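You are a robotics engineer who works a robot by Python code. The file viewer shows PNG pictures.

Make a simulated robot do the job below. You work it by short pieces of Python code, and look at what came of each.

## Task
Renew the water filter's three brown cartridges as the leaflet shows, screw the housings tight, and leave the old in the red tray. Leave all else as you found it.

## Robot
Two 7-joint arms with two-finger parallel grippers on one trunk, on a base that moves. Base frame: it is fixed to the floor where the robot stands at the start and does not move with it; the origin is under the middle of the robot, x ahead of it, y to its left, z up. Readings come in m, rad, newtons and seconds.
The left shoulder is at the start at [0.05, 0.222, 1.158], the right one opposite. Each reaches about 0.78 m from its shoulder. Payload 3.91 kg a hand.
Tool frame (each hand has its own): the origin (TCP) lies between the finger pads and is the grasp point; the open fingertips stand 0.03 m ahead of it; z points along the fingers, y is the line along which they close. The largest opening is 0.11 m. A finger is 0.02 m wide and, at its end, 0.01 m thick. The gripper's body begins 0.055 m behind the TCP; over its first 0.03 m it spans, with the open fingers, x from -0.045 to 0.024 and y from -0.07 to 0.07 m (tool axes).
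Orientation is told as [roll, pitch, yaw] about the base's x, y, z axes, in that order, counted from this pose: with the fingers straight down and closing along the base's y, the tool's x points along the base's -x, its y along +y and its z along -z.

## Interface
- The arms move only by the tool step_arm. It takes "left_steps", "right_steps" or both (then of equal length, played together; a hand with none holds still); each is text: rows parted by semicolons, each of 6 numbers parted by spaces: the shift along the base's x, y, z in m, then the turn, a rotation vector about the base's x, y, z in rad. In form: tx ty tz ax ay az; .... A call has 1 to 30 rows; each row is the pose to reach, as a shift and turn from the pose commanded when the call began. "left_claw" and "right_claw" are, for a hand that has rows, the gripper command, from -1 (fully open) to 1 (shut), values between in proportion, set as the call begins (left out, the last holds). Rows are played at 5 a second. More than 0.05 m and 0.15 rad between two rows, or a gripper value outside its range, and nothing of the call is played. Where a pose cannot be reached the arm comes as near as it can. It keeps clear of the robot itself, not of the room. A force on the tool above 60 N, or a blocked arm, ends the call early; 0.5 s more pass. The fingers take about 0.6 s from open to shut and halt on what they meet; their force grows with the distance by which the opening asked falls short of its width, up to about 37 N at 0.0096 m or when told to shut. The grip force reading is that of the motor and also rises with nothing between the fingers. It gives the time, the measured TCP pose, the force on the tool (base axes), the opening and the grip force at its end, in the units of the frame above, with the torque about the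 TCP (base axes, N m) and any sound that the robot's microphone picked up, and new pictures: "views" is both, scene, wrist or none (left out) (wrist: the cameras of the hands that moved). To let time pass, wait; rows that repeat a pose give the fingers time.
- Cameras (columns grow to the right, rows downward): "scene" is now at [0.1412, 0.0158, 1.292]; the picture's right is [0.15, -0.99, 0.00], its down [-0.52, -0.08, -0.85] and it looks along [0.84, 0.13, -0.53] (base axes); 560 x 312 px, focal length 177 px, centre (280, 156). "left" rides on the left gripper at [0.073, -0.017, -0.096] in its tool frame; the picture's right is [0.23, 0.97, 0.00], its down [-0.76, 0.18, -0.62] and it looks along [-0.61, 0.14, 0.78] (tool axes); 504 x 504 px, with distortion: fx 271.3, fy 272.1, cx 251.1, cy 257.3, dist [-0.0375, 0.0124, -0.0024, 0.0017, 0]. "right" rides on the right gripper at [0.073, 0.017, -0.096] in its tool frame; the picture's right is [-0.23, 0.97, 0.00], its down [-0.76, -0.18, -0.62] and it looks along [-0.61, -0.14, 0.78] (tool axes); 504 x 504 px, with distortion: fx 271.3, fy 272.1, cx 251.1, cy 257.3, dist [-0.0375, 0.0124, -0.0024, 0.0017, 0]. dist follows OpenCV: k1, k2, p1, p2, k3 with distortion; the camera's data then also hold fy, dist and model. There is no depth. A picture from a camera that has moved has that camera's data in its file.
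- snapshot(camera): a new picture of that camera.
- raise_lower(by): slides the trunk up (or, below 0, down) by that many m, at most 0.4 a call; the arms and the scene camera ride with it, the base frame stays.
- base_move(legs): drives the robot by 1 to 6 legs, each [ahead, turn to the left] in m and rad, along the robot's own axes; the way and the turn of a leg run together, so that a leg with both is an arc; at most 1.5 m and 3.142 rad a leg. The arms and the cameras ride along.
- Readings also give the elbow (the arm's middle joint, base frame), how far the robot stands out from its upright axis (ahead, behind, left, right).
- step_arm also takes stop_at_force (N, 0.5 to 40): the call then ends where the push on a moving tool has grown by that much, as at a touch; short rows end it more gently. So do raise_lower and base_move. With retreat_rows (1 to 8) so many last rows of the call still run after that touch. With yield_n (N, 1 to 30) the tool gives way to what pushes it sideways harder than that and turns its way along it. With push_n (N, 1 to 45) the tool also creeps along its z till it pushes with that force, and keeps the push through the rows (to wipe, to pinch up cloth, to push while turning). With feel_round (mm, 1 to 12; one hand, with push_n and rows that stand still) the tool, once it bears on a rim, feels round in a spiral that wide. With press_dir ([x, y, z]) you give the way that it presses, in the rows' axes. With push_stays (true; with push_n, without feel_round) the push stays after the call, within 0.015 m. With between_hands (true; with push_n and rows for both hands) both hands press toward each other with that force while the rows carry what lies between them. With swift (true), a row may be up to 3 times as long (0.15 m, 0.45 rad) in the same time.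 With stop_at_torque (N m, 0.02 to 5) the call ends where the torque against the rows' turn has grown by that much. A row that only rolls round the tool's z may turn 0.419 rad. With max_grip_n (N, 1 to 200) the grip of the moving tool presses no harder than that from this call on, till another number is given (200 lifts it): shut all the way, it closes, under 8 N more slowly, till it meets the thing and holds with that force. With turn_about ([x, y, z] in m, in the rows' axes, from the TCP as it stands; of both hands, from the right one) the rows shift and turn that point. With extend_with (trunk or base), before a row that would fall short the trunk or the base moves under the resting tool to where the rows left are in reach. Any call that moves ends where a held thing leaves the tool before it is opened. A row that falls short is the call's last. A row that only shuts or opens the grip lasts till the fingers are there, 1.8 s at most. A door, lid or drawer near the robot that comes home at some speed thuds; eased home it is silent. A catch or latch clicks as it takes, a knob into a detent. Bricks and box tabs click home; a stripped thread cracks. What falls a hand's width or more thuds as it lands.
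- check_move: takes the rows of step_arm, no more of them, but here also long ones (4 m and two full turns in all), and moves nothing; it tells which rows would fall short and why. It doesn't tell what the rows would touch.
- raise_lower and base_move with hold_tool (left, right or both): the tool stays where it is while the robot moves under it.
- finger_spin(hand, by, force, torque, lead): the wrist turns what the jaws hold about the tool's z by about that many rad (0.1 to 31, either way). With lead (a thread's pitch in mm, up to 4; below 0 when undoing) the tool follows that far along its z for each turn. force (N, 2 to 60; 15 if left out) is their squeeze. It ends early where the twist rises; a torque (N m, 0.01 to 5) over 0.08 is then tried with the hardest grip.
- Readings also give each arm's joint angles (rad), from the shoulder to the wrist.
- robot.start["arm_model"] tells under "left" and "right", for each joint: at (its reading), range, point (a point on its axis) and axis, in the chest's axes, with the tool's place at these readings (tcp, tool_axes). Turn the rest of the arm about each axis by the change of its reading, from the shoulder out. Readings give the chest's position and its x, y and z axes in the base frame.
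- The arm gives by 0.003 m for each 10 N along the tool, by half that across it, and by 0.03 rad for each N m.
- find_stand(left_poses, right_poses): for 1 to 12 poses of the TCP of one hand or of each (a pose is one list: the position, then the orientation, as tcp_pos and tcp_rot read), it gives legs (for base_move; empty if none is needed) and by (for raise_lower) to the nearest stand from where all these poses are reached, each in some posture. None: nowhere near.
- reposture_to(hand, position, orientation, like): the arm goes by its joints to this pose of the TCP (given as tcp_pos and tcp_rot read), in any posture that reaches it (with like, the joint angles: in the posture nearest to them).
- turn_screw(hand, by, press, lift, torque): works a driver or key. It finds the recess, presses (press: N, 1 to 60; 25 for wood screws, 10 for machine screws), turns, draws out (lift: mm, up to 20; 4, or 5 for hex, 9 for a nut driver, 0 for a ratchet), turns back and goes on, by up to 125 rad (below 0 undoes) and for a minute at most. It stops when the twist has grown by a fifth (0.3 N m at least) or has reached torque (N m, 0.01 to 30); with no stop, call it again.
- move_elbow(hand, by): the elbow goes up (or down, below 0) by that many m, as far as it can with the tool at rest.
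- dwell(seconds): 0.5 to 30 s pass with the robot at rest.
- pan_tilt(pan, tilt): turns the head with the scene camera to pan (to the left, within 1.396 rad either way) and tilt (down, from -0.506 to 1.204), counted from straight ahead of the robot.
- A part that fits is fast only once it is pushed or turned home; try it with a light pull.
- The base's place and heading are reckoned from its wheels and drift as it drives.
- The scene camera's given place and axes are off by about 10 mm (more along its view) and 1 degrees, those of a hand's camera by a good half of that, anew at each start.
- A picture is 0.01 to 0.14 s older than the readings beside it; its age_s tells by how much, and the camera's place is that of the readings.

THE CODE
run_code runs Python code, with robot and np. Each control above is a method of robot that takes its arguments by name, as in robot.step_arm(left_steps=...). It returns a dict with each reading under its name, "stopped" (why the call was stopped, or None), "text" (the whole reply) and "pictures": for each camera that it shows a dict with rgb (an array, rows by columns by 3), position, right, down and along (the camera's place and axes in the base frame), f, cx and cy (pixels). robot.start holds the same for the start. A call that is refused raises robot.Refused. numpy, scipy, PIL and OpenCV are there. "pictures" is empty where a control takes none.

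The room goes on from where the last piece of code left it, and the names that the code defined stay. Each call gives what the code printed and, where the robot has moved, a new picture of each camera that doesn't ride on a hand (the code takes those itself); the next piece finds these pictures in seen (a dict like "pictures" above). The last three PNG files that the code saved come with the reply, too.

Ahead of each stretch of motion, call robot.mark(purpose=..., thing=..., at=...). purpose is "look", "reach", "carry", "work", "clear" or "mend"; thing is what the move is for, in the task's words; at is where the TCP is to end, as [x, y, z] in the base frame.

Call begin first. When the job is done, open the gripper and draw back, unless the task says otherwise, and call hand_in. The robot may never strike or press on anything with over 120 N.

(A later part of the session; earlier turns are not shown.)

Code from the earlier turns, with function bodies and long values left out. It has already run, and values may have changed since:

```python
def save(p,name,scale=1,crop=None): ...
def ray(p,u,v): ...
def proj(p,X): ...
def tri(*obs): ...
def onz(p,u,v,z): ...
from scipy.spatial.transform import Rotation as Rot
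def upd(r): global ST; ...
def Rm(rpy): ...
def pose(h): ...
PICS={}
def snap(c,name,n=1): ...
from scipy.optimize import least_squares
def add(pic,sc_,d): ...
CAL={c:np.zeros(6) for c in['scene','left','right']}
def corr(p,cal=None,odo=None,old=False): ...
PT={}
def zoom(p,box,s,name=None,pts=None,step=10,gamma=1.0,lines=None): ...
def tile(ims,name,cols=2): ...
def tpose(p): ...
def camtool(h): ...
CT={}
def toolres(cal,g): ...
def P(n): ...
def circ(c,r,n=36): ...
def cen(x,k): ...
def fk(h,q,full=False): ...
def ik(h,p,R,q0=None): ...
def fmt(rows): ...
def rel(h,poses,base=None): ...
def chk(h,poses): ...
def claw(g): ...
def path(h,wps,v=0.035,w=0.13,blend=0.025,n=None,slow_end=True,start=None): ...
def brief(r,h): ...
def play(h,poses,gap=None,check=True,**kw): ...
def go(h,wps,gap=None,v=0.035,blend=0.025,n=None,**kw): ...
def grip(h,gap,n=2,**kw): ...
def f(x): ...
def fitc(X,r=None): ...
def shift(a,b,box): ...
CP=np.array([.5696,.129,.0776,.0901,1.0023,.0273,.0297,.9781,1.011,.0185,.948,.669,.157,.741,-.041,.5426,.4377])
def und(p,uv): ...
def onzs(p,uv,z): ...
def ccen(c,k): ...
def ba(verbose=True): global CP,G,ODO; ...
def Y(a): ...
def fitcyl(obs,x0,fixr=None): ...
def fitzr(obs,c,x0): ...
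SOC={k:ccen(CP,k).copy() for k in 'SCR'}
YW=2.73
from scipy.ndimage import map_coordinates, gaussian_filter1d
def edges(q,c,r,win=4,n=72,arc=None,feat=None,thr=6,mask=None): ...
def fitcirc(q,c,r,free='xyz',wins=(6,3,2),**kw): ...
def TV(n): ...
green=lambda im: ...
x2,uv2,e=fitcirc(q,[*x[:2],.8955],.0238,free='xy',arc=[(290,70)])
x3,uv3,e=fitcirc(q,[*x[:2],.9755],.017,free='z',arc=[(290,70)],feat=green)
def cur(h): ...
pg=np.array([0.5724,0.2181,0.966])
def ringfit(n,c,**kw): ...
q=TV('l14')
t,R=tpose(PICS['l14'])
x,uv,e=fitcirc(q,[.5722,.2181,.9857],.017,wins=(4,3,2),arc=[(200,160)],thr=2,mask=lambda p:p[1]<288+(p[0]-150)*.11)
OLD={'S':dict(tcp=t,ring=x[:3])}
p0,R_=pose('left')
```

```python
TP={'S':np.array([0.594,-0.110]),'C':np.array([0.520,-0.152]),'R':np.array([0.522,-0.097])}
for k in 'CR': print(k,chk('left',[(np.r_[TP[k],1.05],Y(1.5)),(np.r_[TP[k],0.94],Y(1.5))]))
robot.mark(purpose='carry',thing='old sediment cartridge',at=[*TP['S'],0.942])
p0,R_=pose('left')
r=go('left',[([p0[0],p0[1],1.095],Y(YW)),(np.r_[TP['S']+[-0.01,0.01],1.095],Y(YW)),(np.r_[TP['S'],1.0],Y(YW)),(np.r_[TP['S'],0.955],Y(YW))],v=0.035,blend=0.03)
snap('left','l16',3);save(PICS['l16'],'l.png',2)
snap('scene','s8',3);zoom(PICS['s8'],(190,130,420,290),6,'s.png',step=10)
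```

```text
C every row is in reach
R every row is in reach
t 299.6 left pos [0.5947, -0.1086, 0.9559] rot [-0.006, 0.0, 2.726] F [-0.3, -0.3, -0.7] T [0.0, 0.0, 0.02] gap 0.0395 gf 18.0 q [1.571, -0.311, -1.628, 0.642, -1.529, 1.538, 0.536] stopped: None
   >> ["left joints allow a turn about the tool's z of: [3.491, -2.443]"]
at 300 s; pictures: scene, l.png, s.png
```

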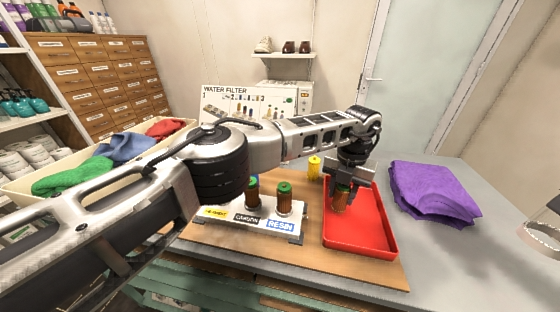

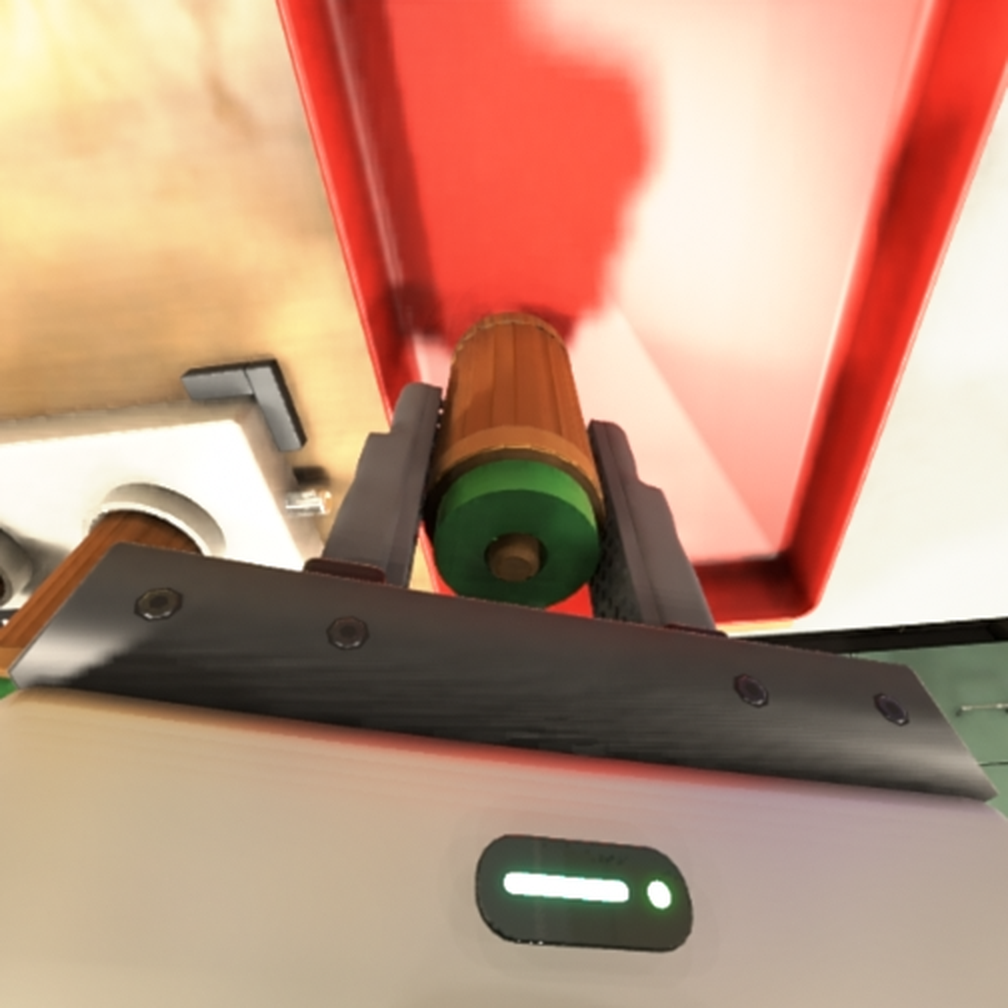

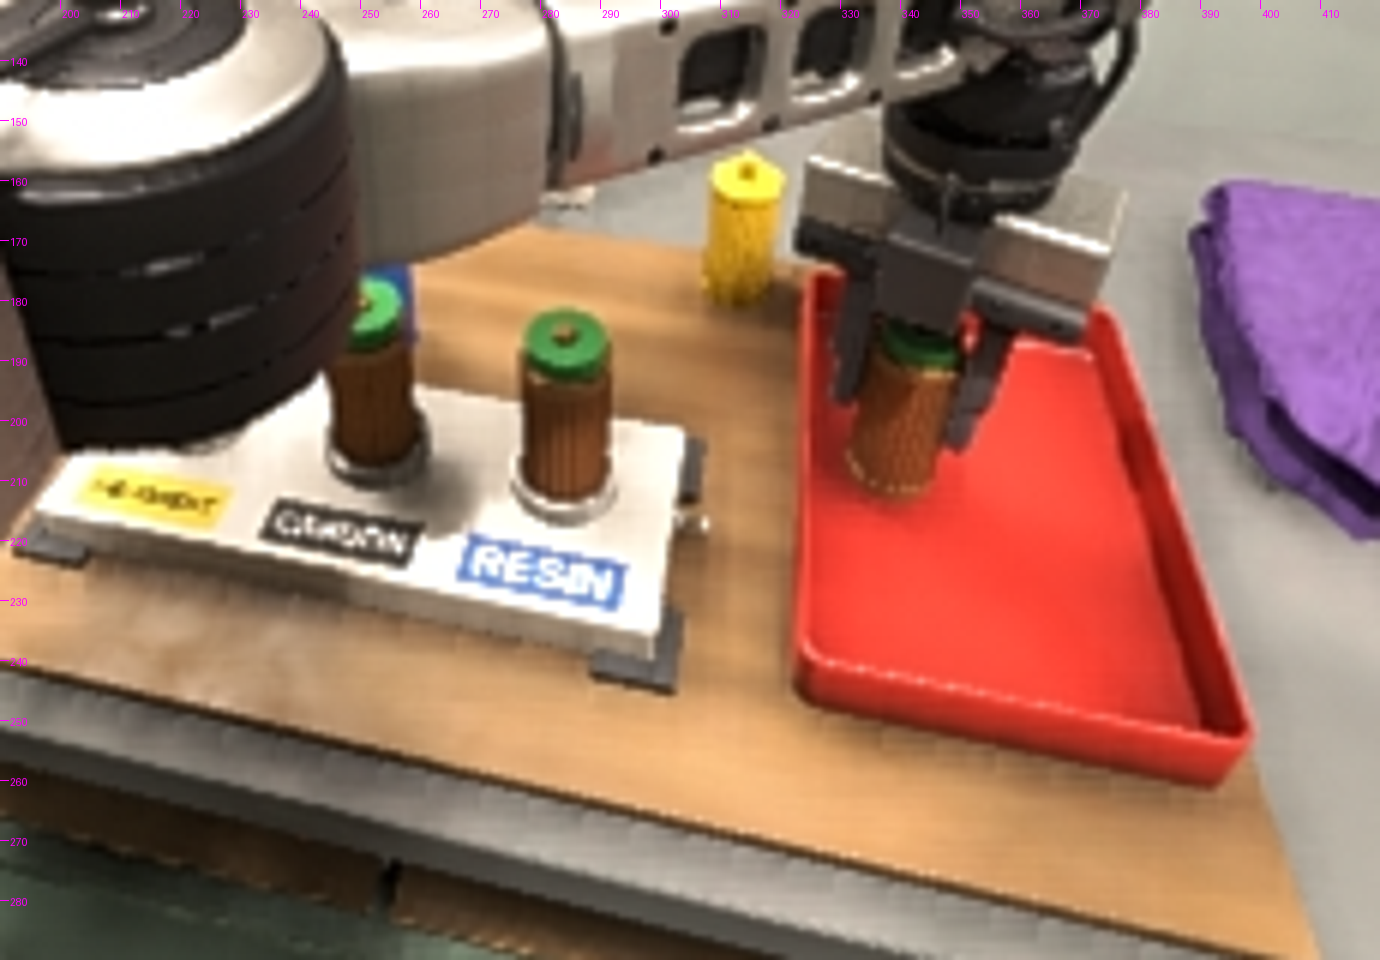

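```python
p0,R_=pose('left')
r=play('left',[(p0-[0,0,d],R_) for d in np.arange(0.004,0.0221,0.003)],stop_at_force=2.5)
def Rt(psi,th): return Rot.from_rotvec(th*np.array([np.sin(psi),-np.cos(psi),0])).as_matrix()@Y(psi+np.pi)
Yc=ccen(CP,'Y')
for th in (0.45,0.5,0.55,0.6):
    print(th,ik('left',np.r_[Yc,0.938],Rt(-0.41,th)),ik('left',np.r_[Yc,1.05],Rt(-0.41,th)),ik('left',np.r_[SOC['S'],0.965],Rt(0,th),[1.4,.9,-1.3,2,-1.6,1.9,.5]),ik('left',np.r_[SOC['S'],1.08],Rt(0,th),[1.4,.9,-1.3,2,-1.6,1.9,.5]))
    print('   ',chk('left',[(np.r_[TP['S'],1.03],Y(YW)),(np.r_[Yc-[.03,-.01],1.02],Rt(-0.41,th)),(np.r_[Yc,0.938],Rt(-0.41,th)),(np.r_[Yc-[.01,0],1.03],Rt(-0.41,th)),(np.r_[SOC['S'],1.07],Rt(0,th)),(np.r_[SOC['S'],0.965],Rt(0,th))]))
```

```text
t 301.3 left pos [0.595, -0.1092, 0.9427] rot [-0.006, 0.0, 2.726] F [1.0, -0.6, 0.1] T [-0.06, -0.01, 0.0] gap 0.0395 gf 18.2 q [1.545, -0.314, -1.641, 0.632, -1.539, 1.517, 0.531] stopped: stopped in row 6 (left hand): the force on the tool changed by as much as was asked; the commanded pose now lies on the row's line, as far along as the tool got
   >> ["left joints allow a turn about the tool's z of: [3.491, -2.443]", "stopped in row 6 (left hand): the force on the tool changed by as much as was asked; the commanded pose now lies on the row's line, as far along as the tool got"]
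0.45 (array([ 1.5 , -0.17, -1.66,  0.47, -1.65,  1.04,  0.28]), 0.0, 0.0) (array([ 1.7 , -0.19, -1.59,  0.44, -1.58,  1.23,  0.23]), 0.0, 0.0) (array([ 1.24,  0.92, -1.24,  1.96, -2.1 ,  1.46,  0.99]), 0.0, 0.0) (array([ 1.49,  0.88, -1.15,  1.91, -1.88,  1.68,  0.94]), 0.0, 0.0)
    every row is in reach
0.5 (array([ 1.5 , -0.11, -1.67,  0.61, -1.71,  0.99,  0.37]), 0.0, 0.0) (array([ 1.69, -0.11, -1.59,  0.6 , -1.63,  1.18,  0.33]), 0.0, 0.0) (array([ 1.22,  0.94, -1.24,  2.  , -2.16,  1.43,  1.01]), 0.0, 0.0) (array([ 1.48,  0.9 , -1.14,  1.95, -1.92,  1.65,  0.96]), 0.0, 0.0)
    every row is in reach
0.55 (array([ 1.5 , -0.06, -1.68,  0.71, -1.77,  0.94,  0.45]), 0.0, 0.0) (array([ 1.68, -0.06, -1.59,  0.71, -1.68,  1.13,  0.4 ]), 0.0, 0.0) (array([ 1.2 ,  0.96, -1.23,  2.03, -2.22,  1.4 ,  1.04]), 0.0, 0.0) (array([ 1.46,  0.92, -1.14,  1.99, -1.97,  1.62,  0.98]), 0.0, 0.0)
    every row is in reach
0.6 (array([ 1.5 , -0.02, -1.69,  0.79, -1.83,  0.9 ,  0.52]), 0.0, 0.0) (array([ 1.68, -0.01, -1.59,  0.81, -1.73,  1.08,  0.46]), 0.0, 0.0) (array([ 1.18,  0.97, -1.23,  2.06, -2.28,  1.38,  1.06]), 0.0, 0.0) (array([ 1.44,  0.94, -1.13,  2.03, -2.01,  1.6 ,  0.99]), 0.0, 0.0)
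    every row is in reach
at 301 s; pictures: scene
```

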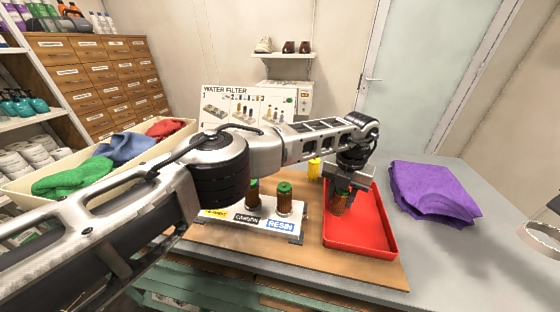

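```python
TSET={'S':pose('left')[0].copy()}
p0,R_=pose('left');TH=0.5;RY=Rt(-0.41,TH)
robot.mark(purpose='clear',thing='old sediment cartridge',at=(p0+[0,0,0.07]).tolist())
r=play('left',[(p0,R_)],gap=0.058,check=False)
robot.mark(purpose='reach',thing='yellow cartridge',at=[*Yc,0.94])
r=go('left',[(p0+[0,0,0.08],R_),(np.r_[Yc+[-.025,.011],1.025],RY),(np.r_[Yc+[-.012,.005],0.985],RY)],v=0.03,blend=0.025)
snap('left','l17',3);q=TV('l17')
x,uv,e=fitcirc(q,[*Yc,.9486],.0197,free='xy',wins=(8,4,2),mask=lambda p:p[1]<288+(p[0]-150)*.11);print(x.round(4),e,len(uv))
zoom(PICS['l17'],(130,80,380,330),4,'a.png',pts=uv,gamma=1.3)
```

```text
t 301.8 left pos [0.5951, -0.1091, 0.9426] rot [-0.006, 0.0, 2.726] F [-0.1, 0.2, 0.2] T [-0.01, 0.02, 0.03] gap 0.0575 gf 0.0 q [1.545, -0.314, -1.641, 0.632, -1.539, 1.517, 0.531] stopped: None
   >> ["left joints allow a turn about the tool's z of: [3.491, -2.443]"]
t 304.5 left pos [0.7259, -0.0343, 0.9839] rot [-0.003, 0.495, 2.728] F [-0.6, -0.6, 0.2] T [-0.02, 0.0, 0.01] gap 0.0575 gf 0.1 q [1.585, -0.024, -1.63, 0.787, -1.728, 1.087, 0.45] stopped: None
   >> ["left joints allow a turn about the tool's z of: [3.316, -2.618]"]
[ 0.7407 -0.0406  0.9486  0.0197] 0.19444419194110038 72
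at 304 s; pictures: scene, a.png
```

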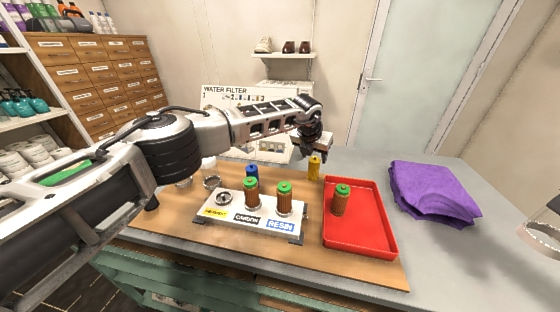

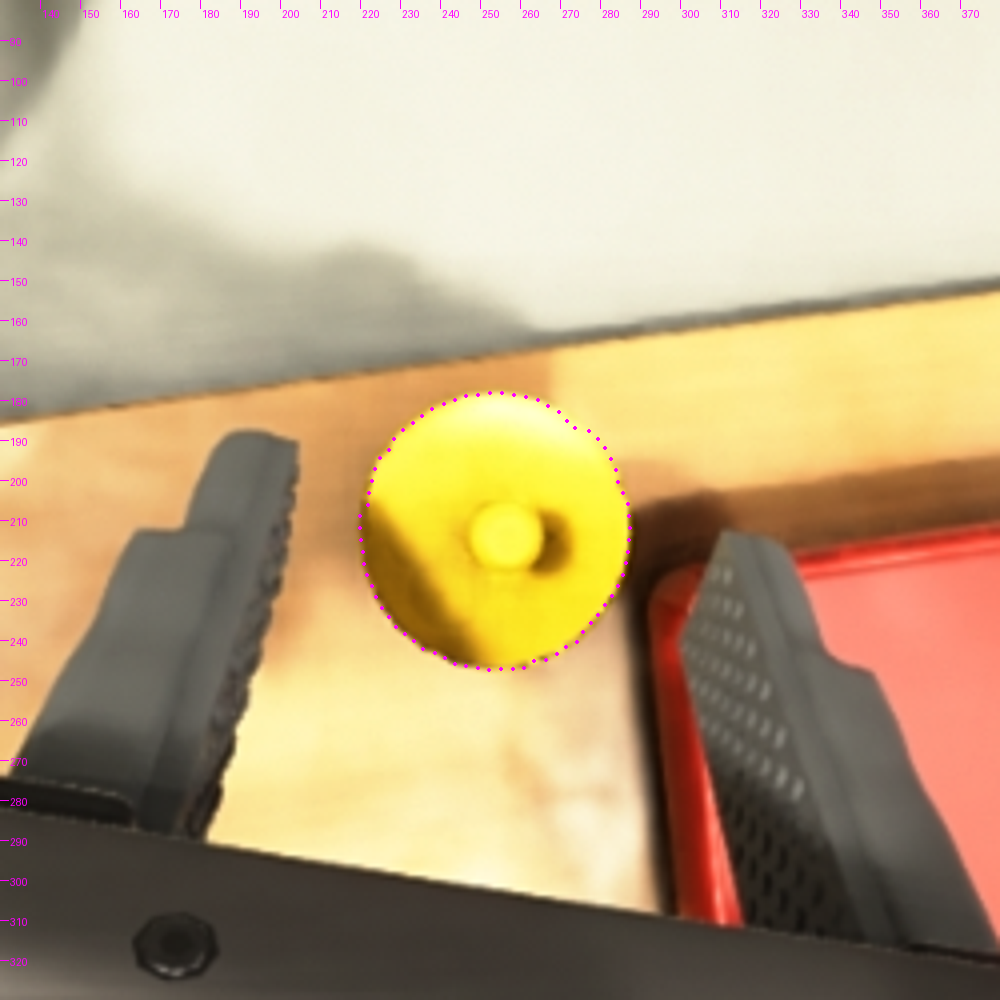

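```python
snap('scene','s9',3);zoom(PICS['s9'],(195,170,275,230),14,'s.png',step=10,gamma=1.5)
pg=np.array([0.7407,-0.0406,0.933])-0.005*RY[:,2]
r=go('left',[(pg,RY)],v=0.02)
r=grip('left',0.0,n=1,max_grip_n=25)
snap('left','l18',3);q=TV('l18');t,R=tpose(PICS['l18'])
x,uv,e=fitcirc(q,[.7407,-.0406,.9486],.0200,free='xyz',wins=(8,4,2),mask=lambda p:p[1]<288+(p[0]-150)*.11);print(x.round(4),e,len(uv),'tool',(R.T@(x[:3]-t)).round(4))
zoom(PICS['l18'],(130,80,380,330),4,'a.png',pts=uv,gamma=1.3)
```

```text
t 305.8 left pos [0.7373, -0.0419, 0.9385] rot [0.002, 0.505, 2.736] F [0.2, 0.9, 0.8] T [0.0, 0.04, -0.01] gap 0.0575 gf 0.0 q [1.494, -0.108, -1.644, 0.614, -1.742, 0.995, 0.38] stopped: None
   >> ["left joints allow a turn about the tool's z of: [3.316, -2.618]"]
t 307.0 left pos [0.7375, -0.0416, 0.9385] rot [0.002, 0.505, 2.736] F [0.2, -0.8, 0.7] T [0.0, 0.0, 0.01] gap 0.0394 gf 21.5 q [1.494, -0.108, -1.642, 0.613, -1.742, 0.995, 0.379] stopped: None
   >> ["left joints allow a turn about the tool's z of: [3.316, -2.618]"]
[ 0.7394 -0.0429  0.9478  0.02  ] 0.07829875631488667 72 tool [ 0.0065  0.0005 -0.0071]
at 307 s; pictures: scene, s.png, a.png
```

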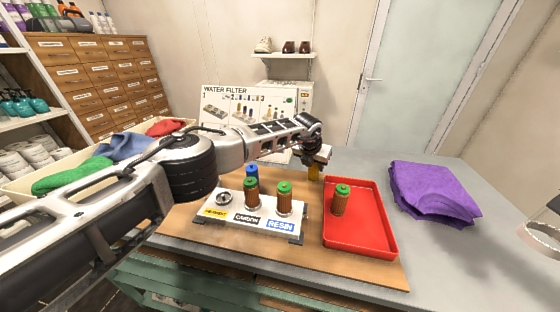

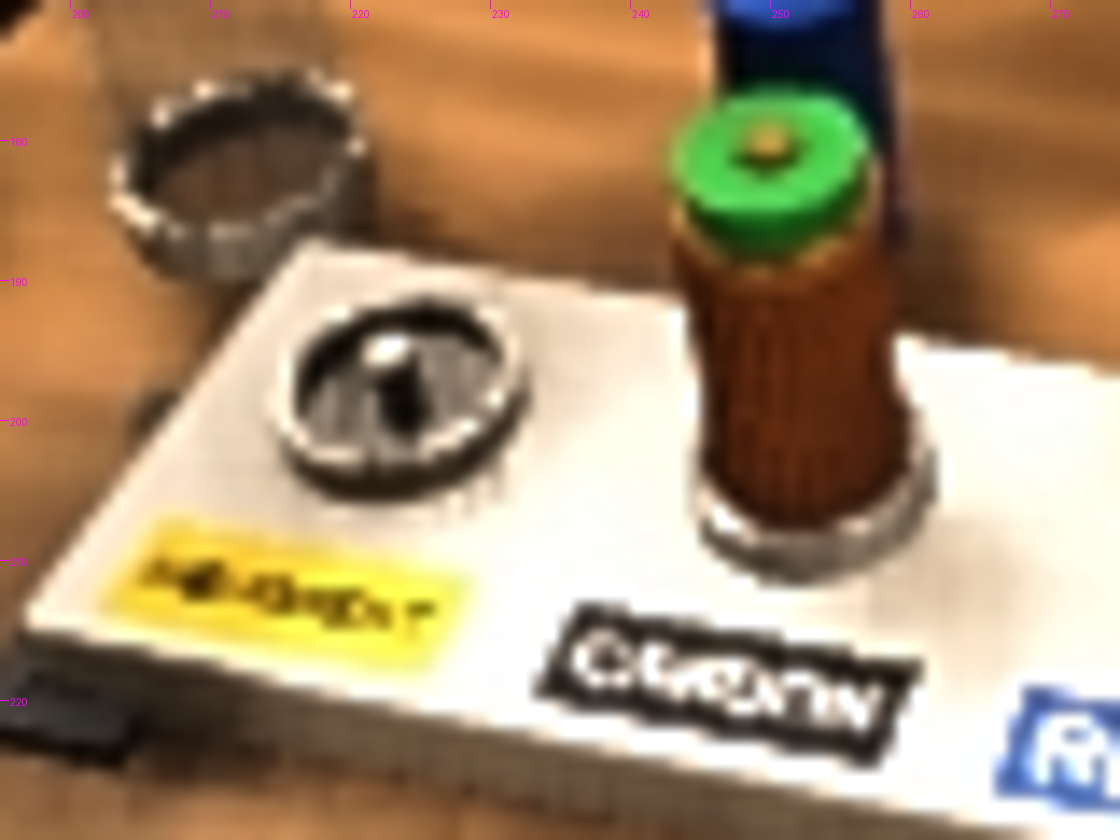

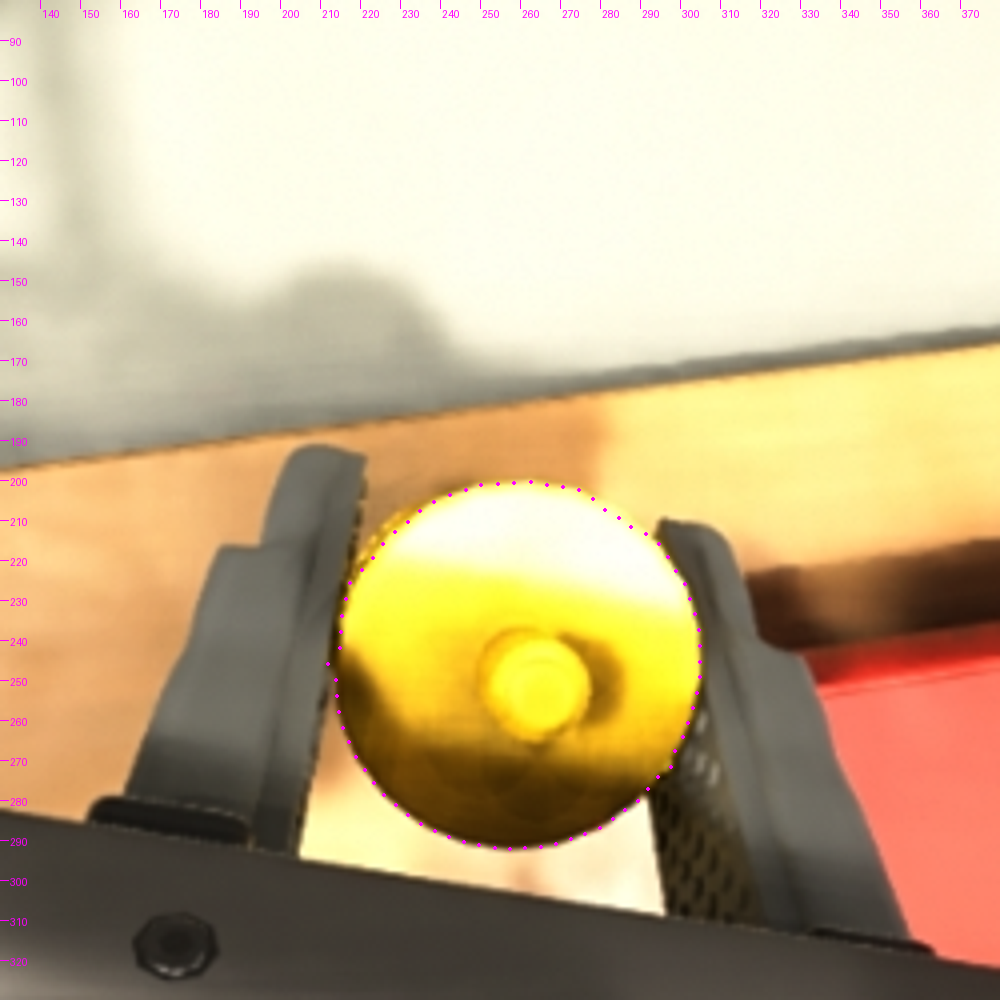

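```python
for z in(.912,.916,.92): print(z,onz(P('s9'),222.7,195,z))
HOLD=dict(top=R.T@(x[:3]-t),ax=R.T@np.array([0,0,1.]),R=R)
RS=Rot.from_rotvec([0,0,0.405]).as_matrix()@R
def tcp_for(c,ztop,R_): return np.r_[c,ztop]-R_@HOLD['top']
SOC['S']=np.array([0.5730,0.2181])
pre=tcp_for(SOC['S'],0.9755+0.032,RS);print(pre)
robot.mark(purpose='carry',thing='yellow cartridge',at=tcp_for(SOC['S'],0.9755,RS).tolist())
p0,R_=pose('left')
r=go('left',[(p0+[-0.003,0.002,0.06],R_),([0.70,0.02,1.075],R_),([0.60,0.205,1.075],RS),(pre+[0,0,0.04],RS),(pre,RS)],v=0.033,blend=0.025)
snap('left','l19',3);save(PICS['l19'],'l.png',2)
snap('scene','s10',3);zoom(PICS['s10'],(170,130,310,240),9,'s.png',step=10)
```

```text
0.912 [0.5774 0.2201 0.912 ]
0.916 [0.5738 0.2178 0.916 ]
0.92 [0.5702 0.2154 0.92  ]
[0.57074081 0.2185679  0.99816804]
t 310.8 left pos [0.5719, 0.2182, 0.9967] rot [0.002, 0.502, 3.14] F [-0.1, 0.3, -0.7] T [-0.01, 0.0, 0.01] gap 0.0394 gf 21.3 q [1.702, 0.97, -1.7, 2.012, -1.957, 1.274, 1.11] stopped: None
   >> ["left joints allow a turn about the tool's z of: [4.189, -1.92]"]
at 311 s; pictures: scene, l.png, s.png
```

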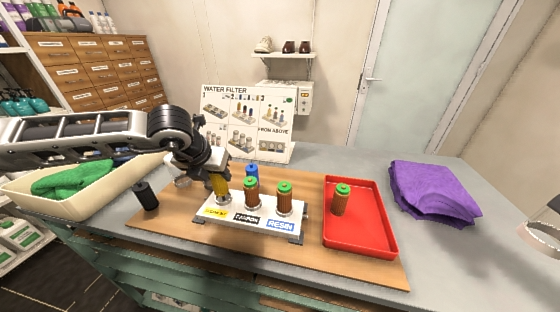

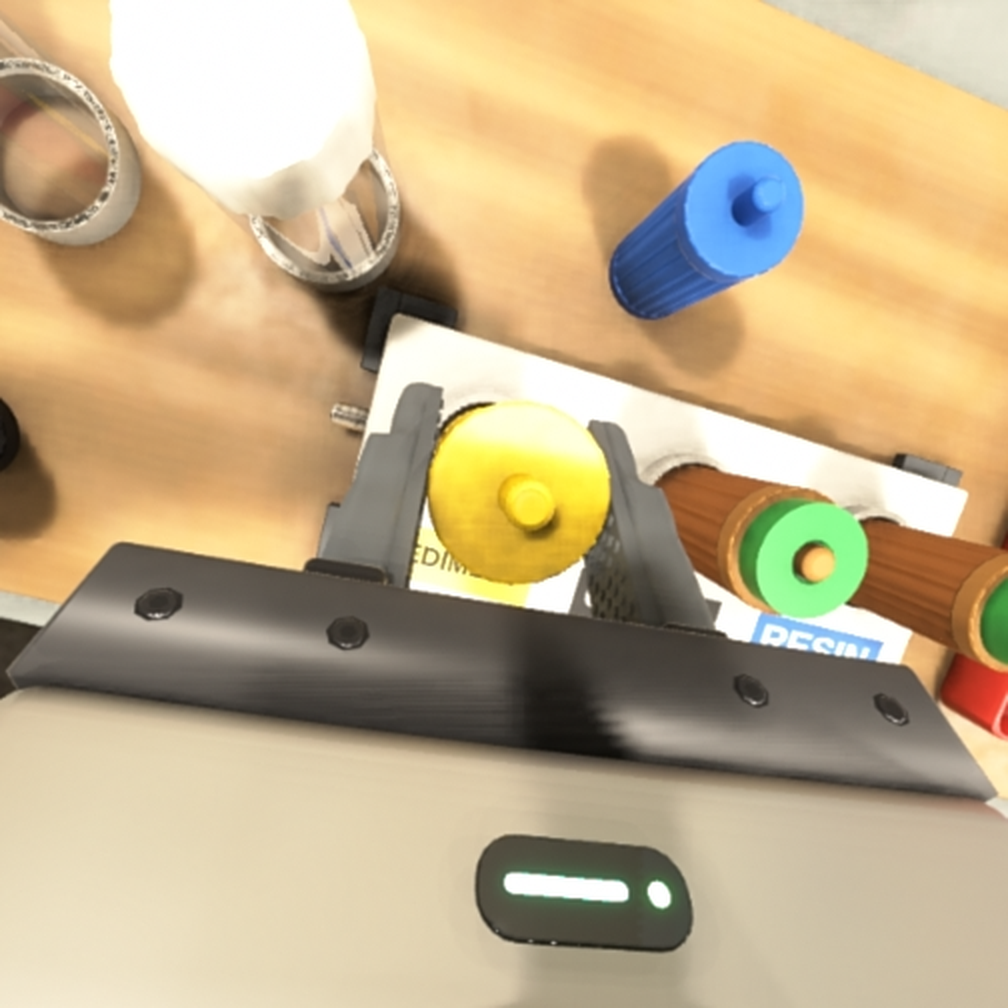

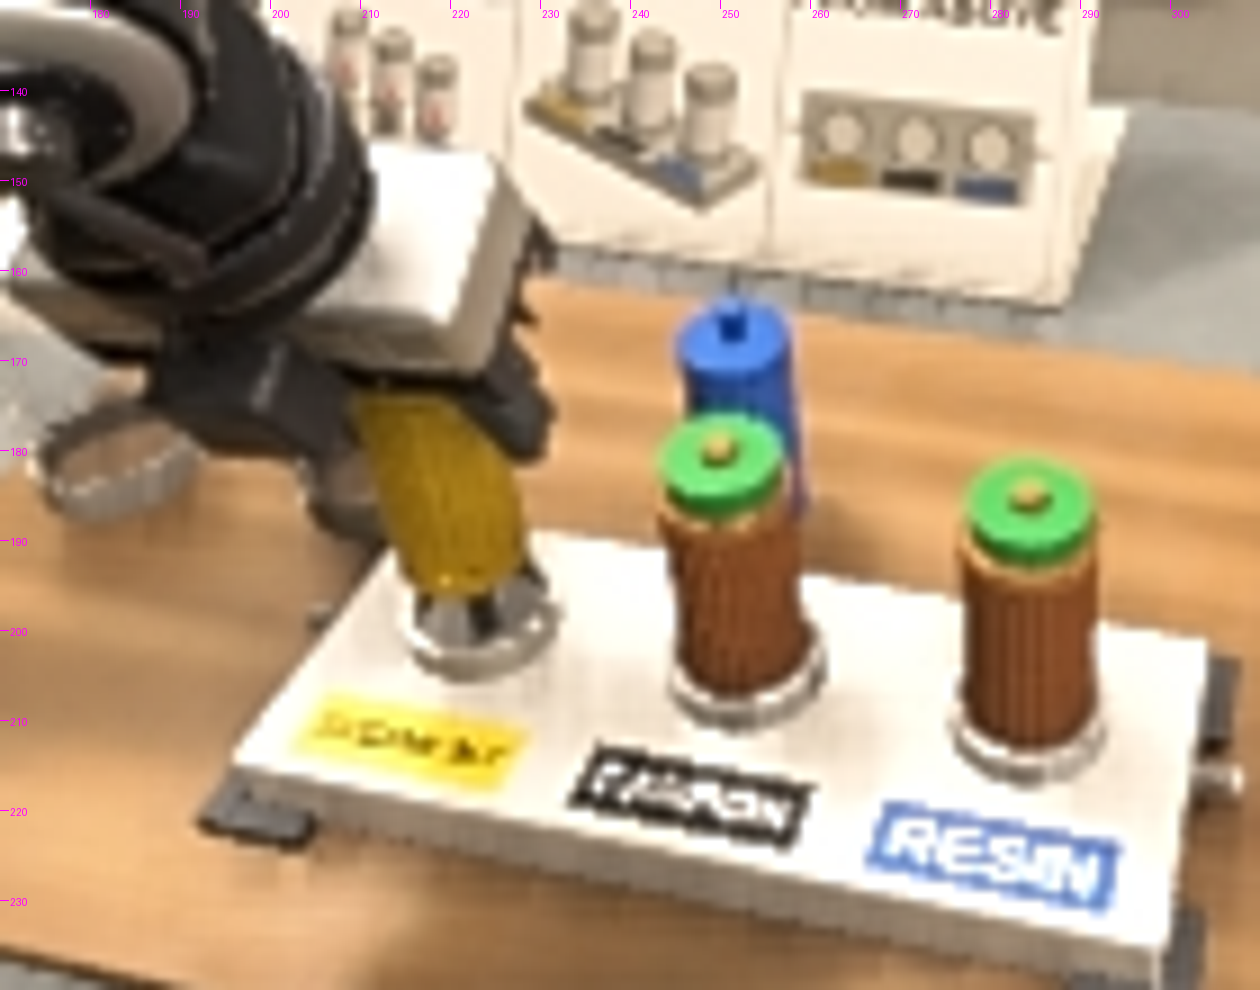

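```python
q=TV('l19');t,R=tpose(PICS['l19'])
xt,uv,e=fitcirc(q,t+R@HOLD['top'],.02,free='xyz',wins=(4,3,2));print('top',xt.round(4),e,'tool',(R.T@(xt[:3]-t)).round(4),'bottom',(xt[:3]-0.08*R@HOLD['ax']).round(4))
xc,uvc,e=fitcirc(q,[*SOC['C'],.9855],.017,free='xyz',wins=(6,3,2),arc=[(0,180),(220,320)],thr=3);print('C ring',xc.round(4),e,'-> S',(xc[:2]+0.09*np.array([np.sin(.079),np.cos(.079)])).round(4))
zoom(PICS['l19'],(190,150,450,320),6,'a.png',pts=np.r_[uv,uvc,proj(q,circ([*SOC['S'],.9035],.0212)),proj(q,circ([*SOC['C'],.9035],.0212)),proj(q,np.array(list(PT.values())))],gamma=2)
```

```text
top [0.5743 0.2178 1.0063 0.02  ] 0.08562734799145294 tool [ 0.0067  0.0004 -0.0073] bottom [0.574  0.2178 0.9263]
C ring [0.5677 0.1278 0.9836 0.017 ] 0.07697901261621495 -> S [0.5749 0.2175]
at 311 s; pictures: a.png
```

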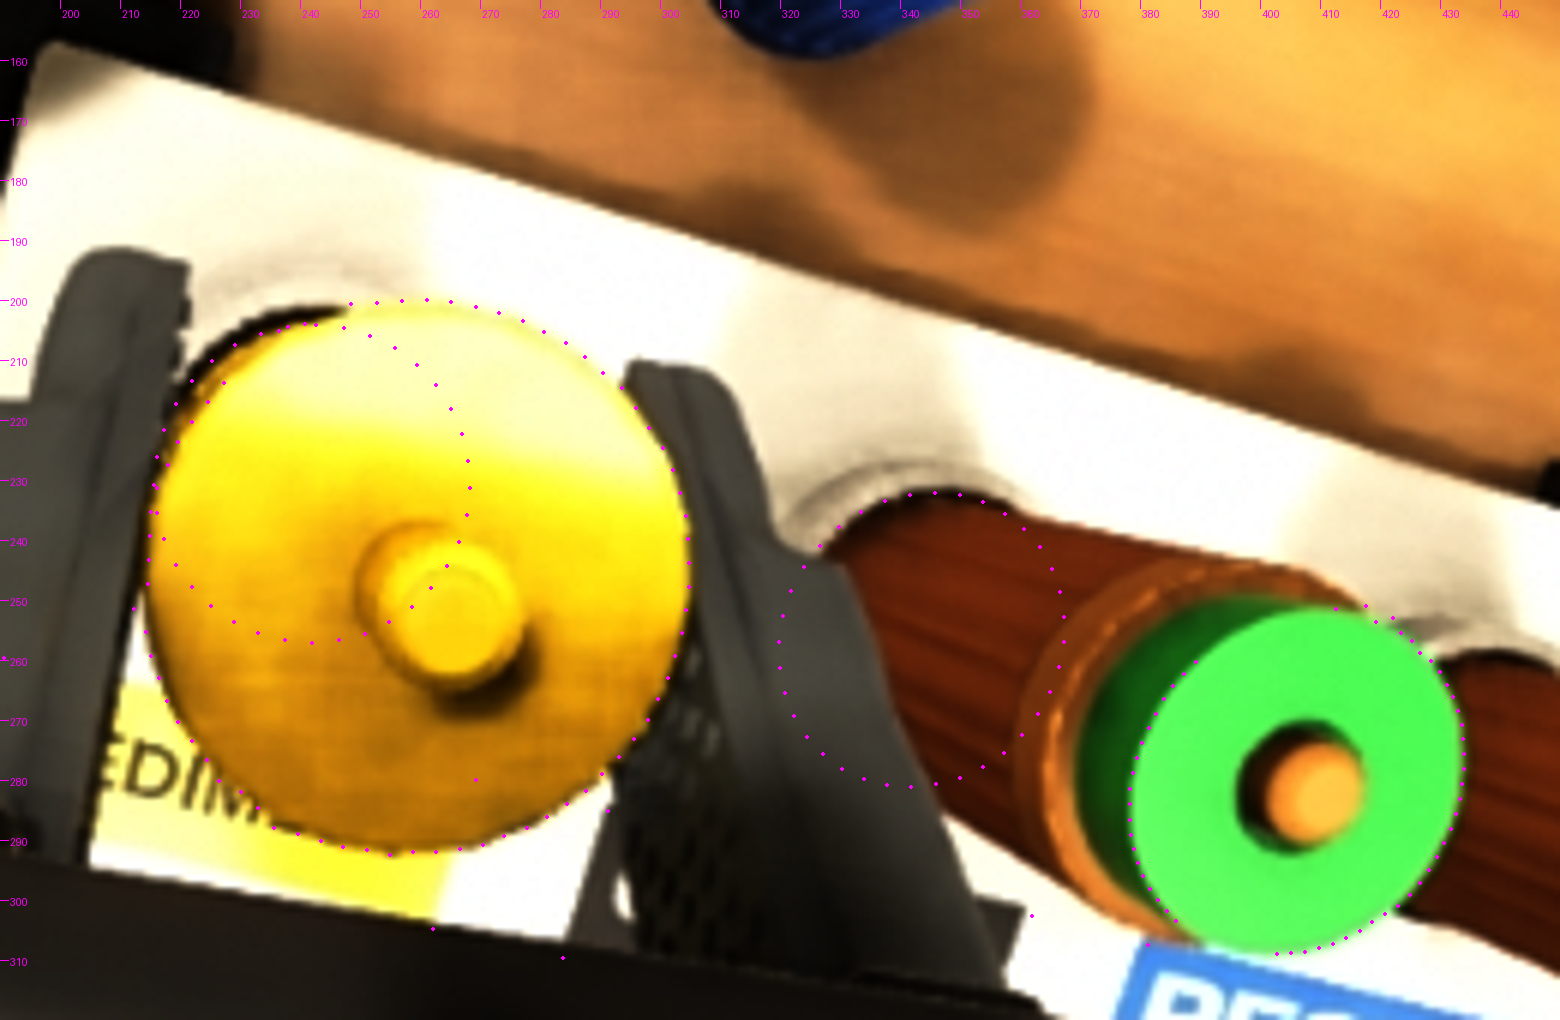

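```python
robot.mark(purpose='work',thing='yellow cartridge',at=(t+[0,0,-0.032]).tolist())
p0,R_=pose('left')
r=play('left',[(p0+[0.0007,0,-d],R_) for d in np.arange(0.004,0.0401,0.004)],stop_at_force=6)
snap('left','l20',2);q=TV('l20');t,R=tpose(PICS['l20'])
xt,uv,e=fitcirc(q,t+R@HOLD['top'],.02,free='xyz',wins=(4,3,2));print('top',xt.round(4),e,'tool',(R.T@(xt[:3]-t)).round(4))
xc,uvc,e=fitcirc(q,[*SOC['C'],.9845],.017,free='xyz',wins=(6,3,2),arc=[(0,140),(220,320)],thr=3,mask=lambda p:p[1]<286+(p[0]-150)*.11);print('C ring',xc.round(4),e)
zoom(PICS['l20'],(150,130,504,340),4,'a.png',pts=np.r_[uv,uvc],gamma=1.5)
```

```text
t 313.5 left pos [0.5728, 0.2175, 0.9639] rot [0.002, 0.505, 3.14] F [-0.2, -0.5, 0.5] T [-0.05, 0.02, 0.01] gap 0.0394 gf 21.2 q [1.649, 0.963, -1.752, 2.007, -2.04, 1.208, 1.15] stopped: stopped in row 10 (left hand): the force on the tool changed by as much as was asked; the commanded pose now lies on the row's line, as far along as the tool got
   >> ["left joints allow a turn about the tool's z of: [4.363, -1.92]", "stopped in row 10 (left hand): the force on the tool changed by as much as was asked; the commanded pose now lies on the row's line, as far along as the tool got"]
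top [0.5752 0.2172 0.9738 0.02  ] 0.089217987584456 tool [ 0.0069  0.0003 -0.0075]
C ring [0.5675 0.1275 0.9845 0.017 ] 0.028763878420415626
at 314 s; pictures: scene, a.png
```

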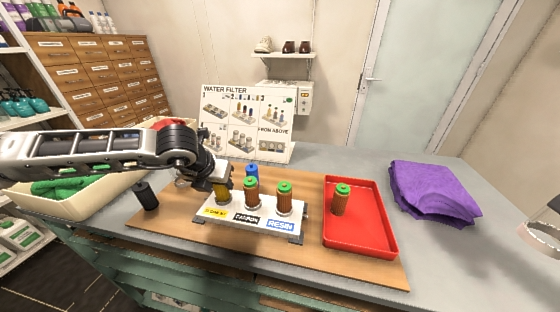

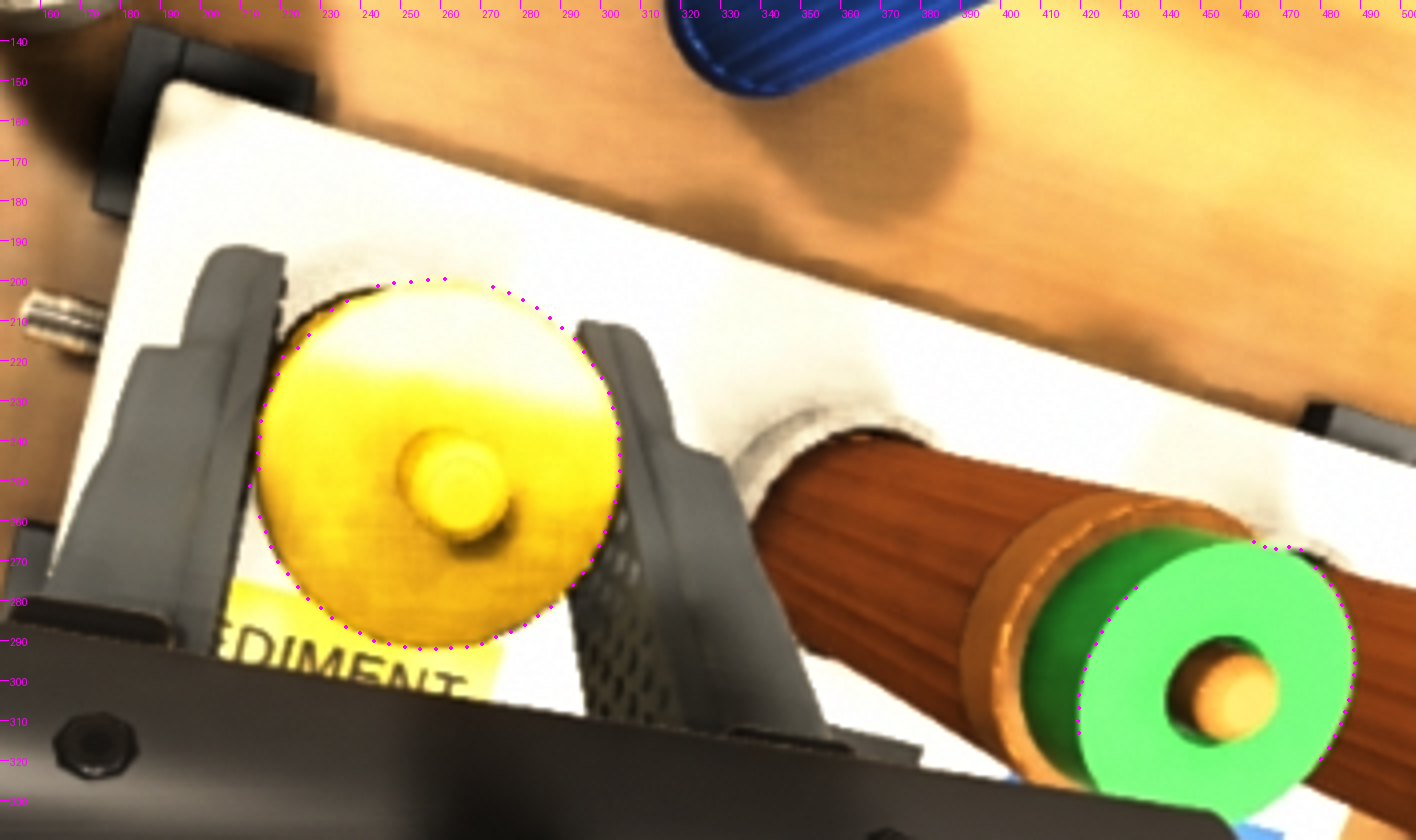

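```python
p0,R_=pose('left');YW=1.5
SOC['S']=np.array([0.5742,0.2177]);SOC['C']=np.array([0.5672,0.1282])
robot.mark(purpose='clear',thing='yellow cartridge',at=(p0+[-0.015,0,0.07]).tolist())
r=play('left',[(p0,R_)],gap=0.06,check=False)
robot.mark(purpose='reach',thing='old carbon cartridge',at=[*SOC['C'],0.965])
r=go('left',[(p0+[-0.015,0,0.085],R_),(np.r_[SOC['C'],1.05],Y(YW)),(np.r_[SOC['C'],0.965],Y(YW))],v=0.032,blend=0.025)
BM=lambda p:p[1]<288+(p[0]-150)*.11
def ring_in(n,c):
    q=TV(n);x,uv,e=fitcirc(q,c,.017,wins=(8,4,2),arc=[(200,160)],thr=2,mask=BM);return x,uv,e
snap('left','l21',3);t,R=tpose(PICS['l21'])
x,uv,e=ring_in('l21',[*SOC['C'],.9848]);print(x.round(4),e,len(uv),'rel',(x[:3]-t).round(4))
zoom(PICS['l21'],(60,60,450,330),3,'a.png',pts=uv)
```

```text
t 314.1 left pos [0.5722, 0.2182, 0.9656] rot [0.002, 0.505, 3.138] F [0.2, -1.3, -0.1] T [-0.01, -0.01, -0.03] gap 0.0603 gf 0.1 q [1.649, 0.965, -1.752, 2.011, -2.042, 1.21, 1.152] stopped: None
   >> ["left joints allow a turn about the tool's z of: [4.363, -1.92]"]
t 318.8 left pos [0.5672, 0.1298, 0.9638] rot [-0.002, 0.006, 1.505] F [0.2, 1.6, 1.0] T [-0.02, 0.03, -0.01] gap 0.0603 gf 0.0 q [1.646, 0.555, -1.686, 1.566, -1.506, 1.492, -0.634] stopped: None
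   >> ["left joints allow a turn about the tool's z of: [2.269, -3.665]"]
[0.5688 0.1208 0.991  0.017 ] 0.2693143414151389 40 rel [ 0.0016 -0.009   0.0272]
at 319 s; pictures: scene, a.png
```

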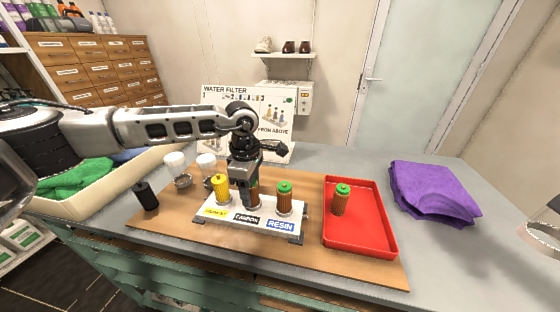

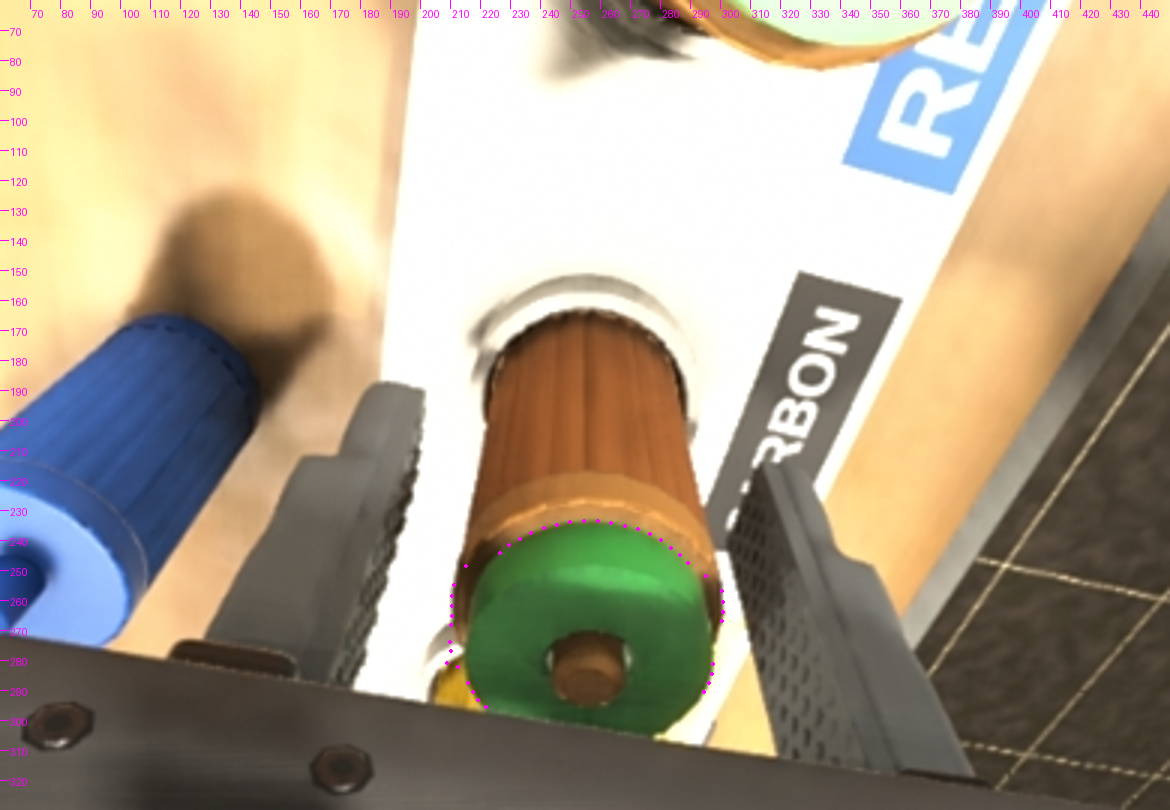

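```python
def ringfit(n,c,free='xyz',wins=(8,4,2),mask=BM,up=None):
    """silhouette of a green ring: its lower rim at the picture's top, its upper rim at the picture's bottom"""
    q=TV(n);x=np.array(c,float);fi=['xyz'.index(k) for k in free]
    gf=lambda im:200*im[...,1]/(im[...,0]+im[...,1]+im[...,2]+30)
    for win in wins:
        a=edges(q,x-[0,0,.01],.017,win,arc=[(285,75)],feat=gf,thr=2,mask=mask);b=edges(q,x,.017,win,arc=[(100,260)],feat=gf,thr=2,mask=mask)
        def f(v):
            y=x.copy();y[fi]=v
            return np.concatenate([np.linalg.norm(onzs(q,u,y[2]-dz)[:,:2]-y[:2],axis=1)-.017 for u,dz in((a,.01),(b,0)) if len(u)])*1000
        s=least_squares(f,x[fi],loss='cauchy',f_scale=0.2,x_scale=0.001);x[fi]=s.x
    return x,np.r_[a.reshape(-1,2),b.reshape(-1,2)],float(np.median(np.abs(s.fun)))
x,uv,e=ringfit('l21',[*SOC['C'],.9848]);print(x.round(4),e,len(uv),'rel',(x[:3]-t).round(4))
print('S again',ringfit('l13',[*SOC['S'],.9848])[0].round(4),ringfit('l14',[*SOC['S'],.9848])[0].round(4))
r=grip('left',0.0,n=1,max_grip_n=20)
OLD['C']=dict(tcp=pose('left')[0].copy(),ring=x)
robot.mark(purpose='carry',thing='old carbon cartridge',at=[*TP['C'],0.942])
p0,R_=pose('left')
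r=go('left',[(p0+[0,0,0.13],R_),(np.r_[TP['C']+[0,0.015],1.095],Y(YW)),(np.r_[TP['C'],1.0],Y(YW)),(np.r_[TP['C'],0.952],Y(YW))],v=0.033,blend=0.03)
snap('left','l22',2);save(PICS['l22'],'l.png',2)
```

```text
[0.5667 0.1314 0.9842] 0.07841116740207876 43 rel [-0.0005  0.0016  0.0204]
S again [0.5722 0.2183 0.9857] [0.5714 0.2179 0.9832]
t 319.9 left pos [0.5672, 0.1297, 0.9642] rot [-0.001, -0.002, 1.505] F [0.7, -0.1, 0.1] T [0.01, 0.0, -0.04] gap 0.0397 gf 12.4 q [1.648, 0.55, -1.686, 1.564, -1.506, 1.497, -0.632] stopped: None
   >> ["left joints allow a turn about the tool's z of: [2.269, -3.665]"]
t 324.1 left pos [0.5209, -0.1531, 0.9521] rot [0.001, 0.005, 1.497] F [0.2, -0.3, -0.4] T [0.07, 0.02, 0.0] gap 0.0393 gf 17.8 q [1.63, -0.309, -1.716, 0.949, -1.426, 1.468, -0.4] stopped: None
   >> ["left joints allow a turn about the tool's z of: [2.618, -3.491]"]
at 324 s; pictures: scene, l.png
```

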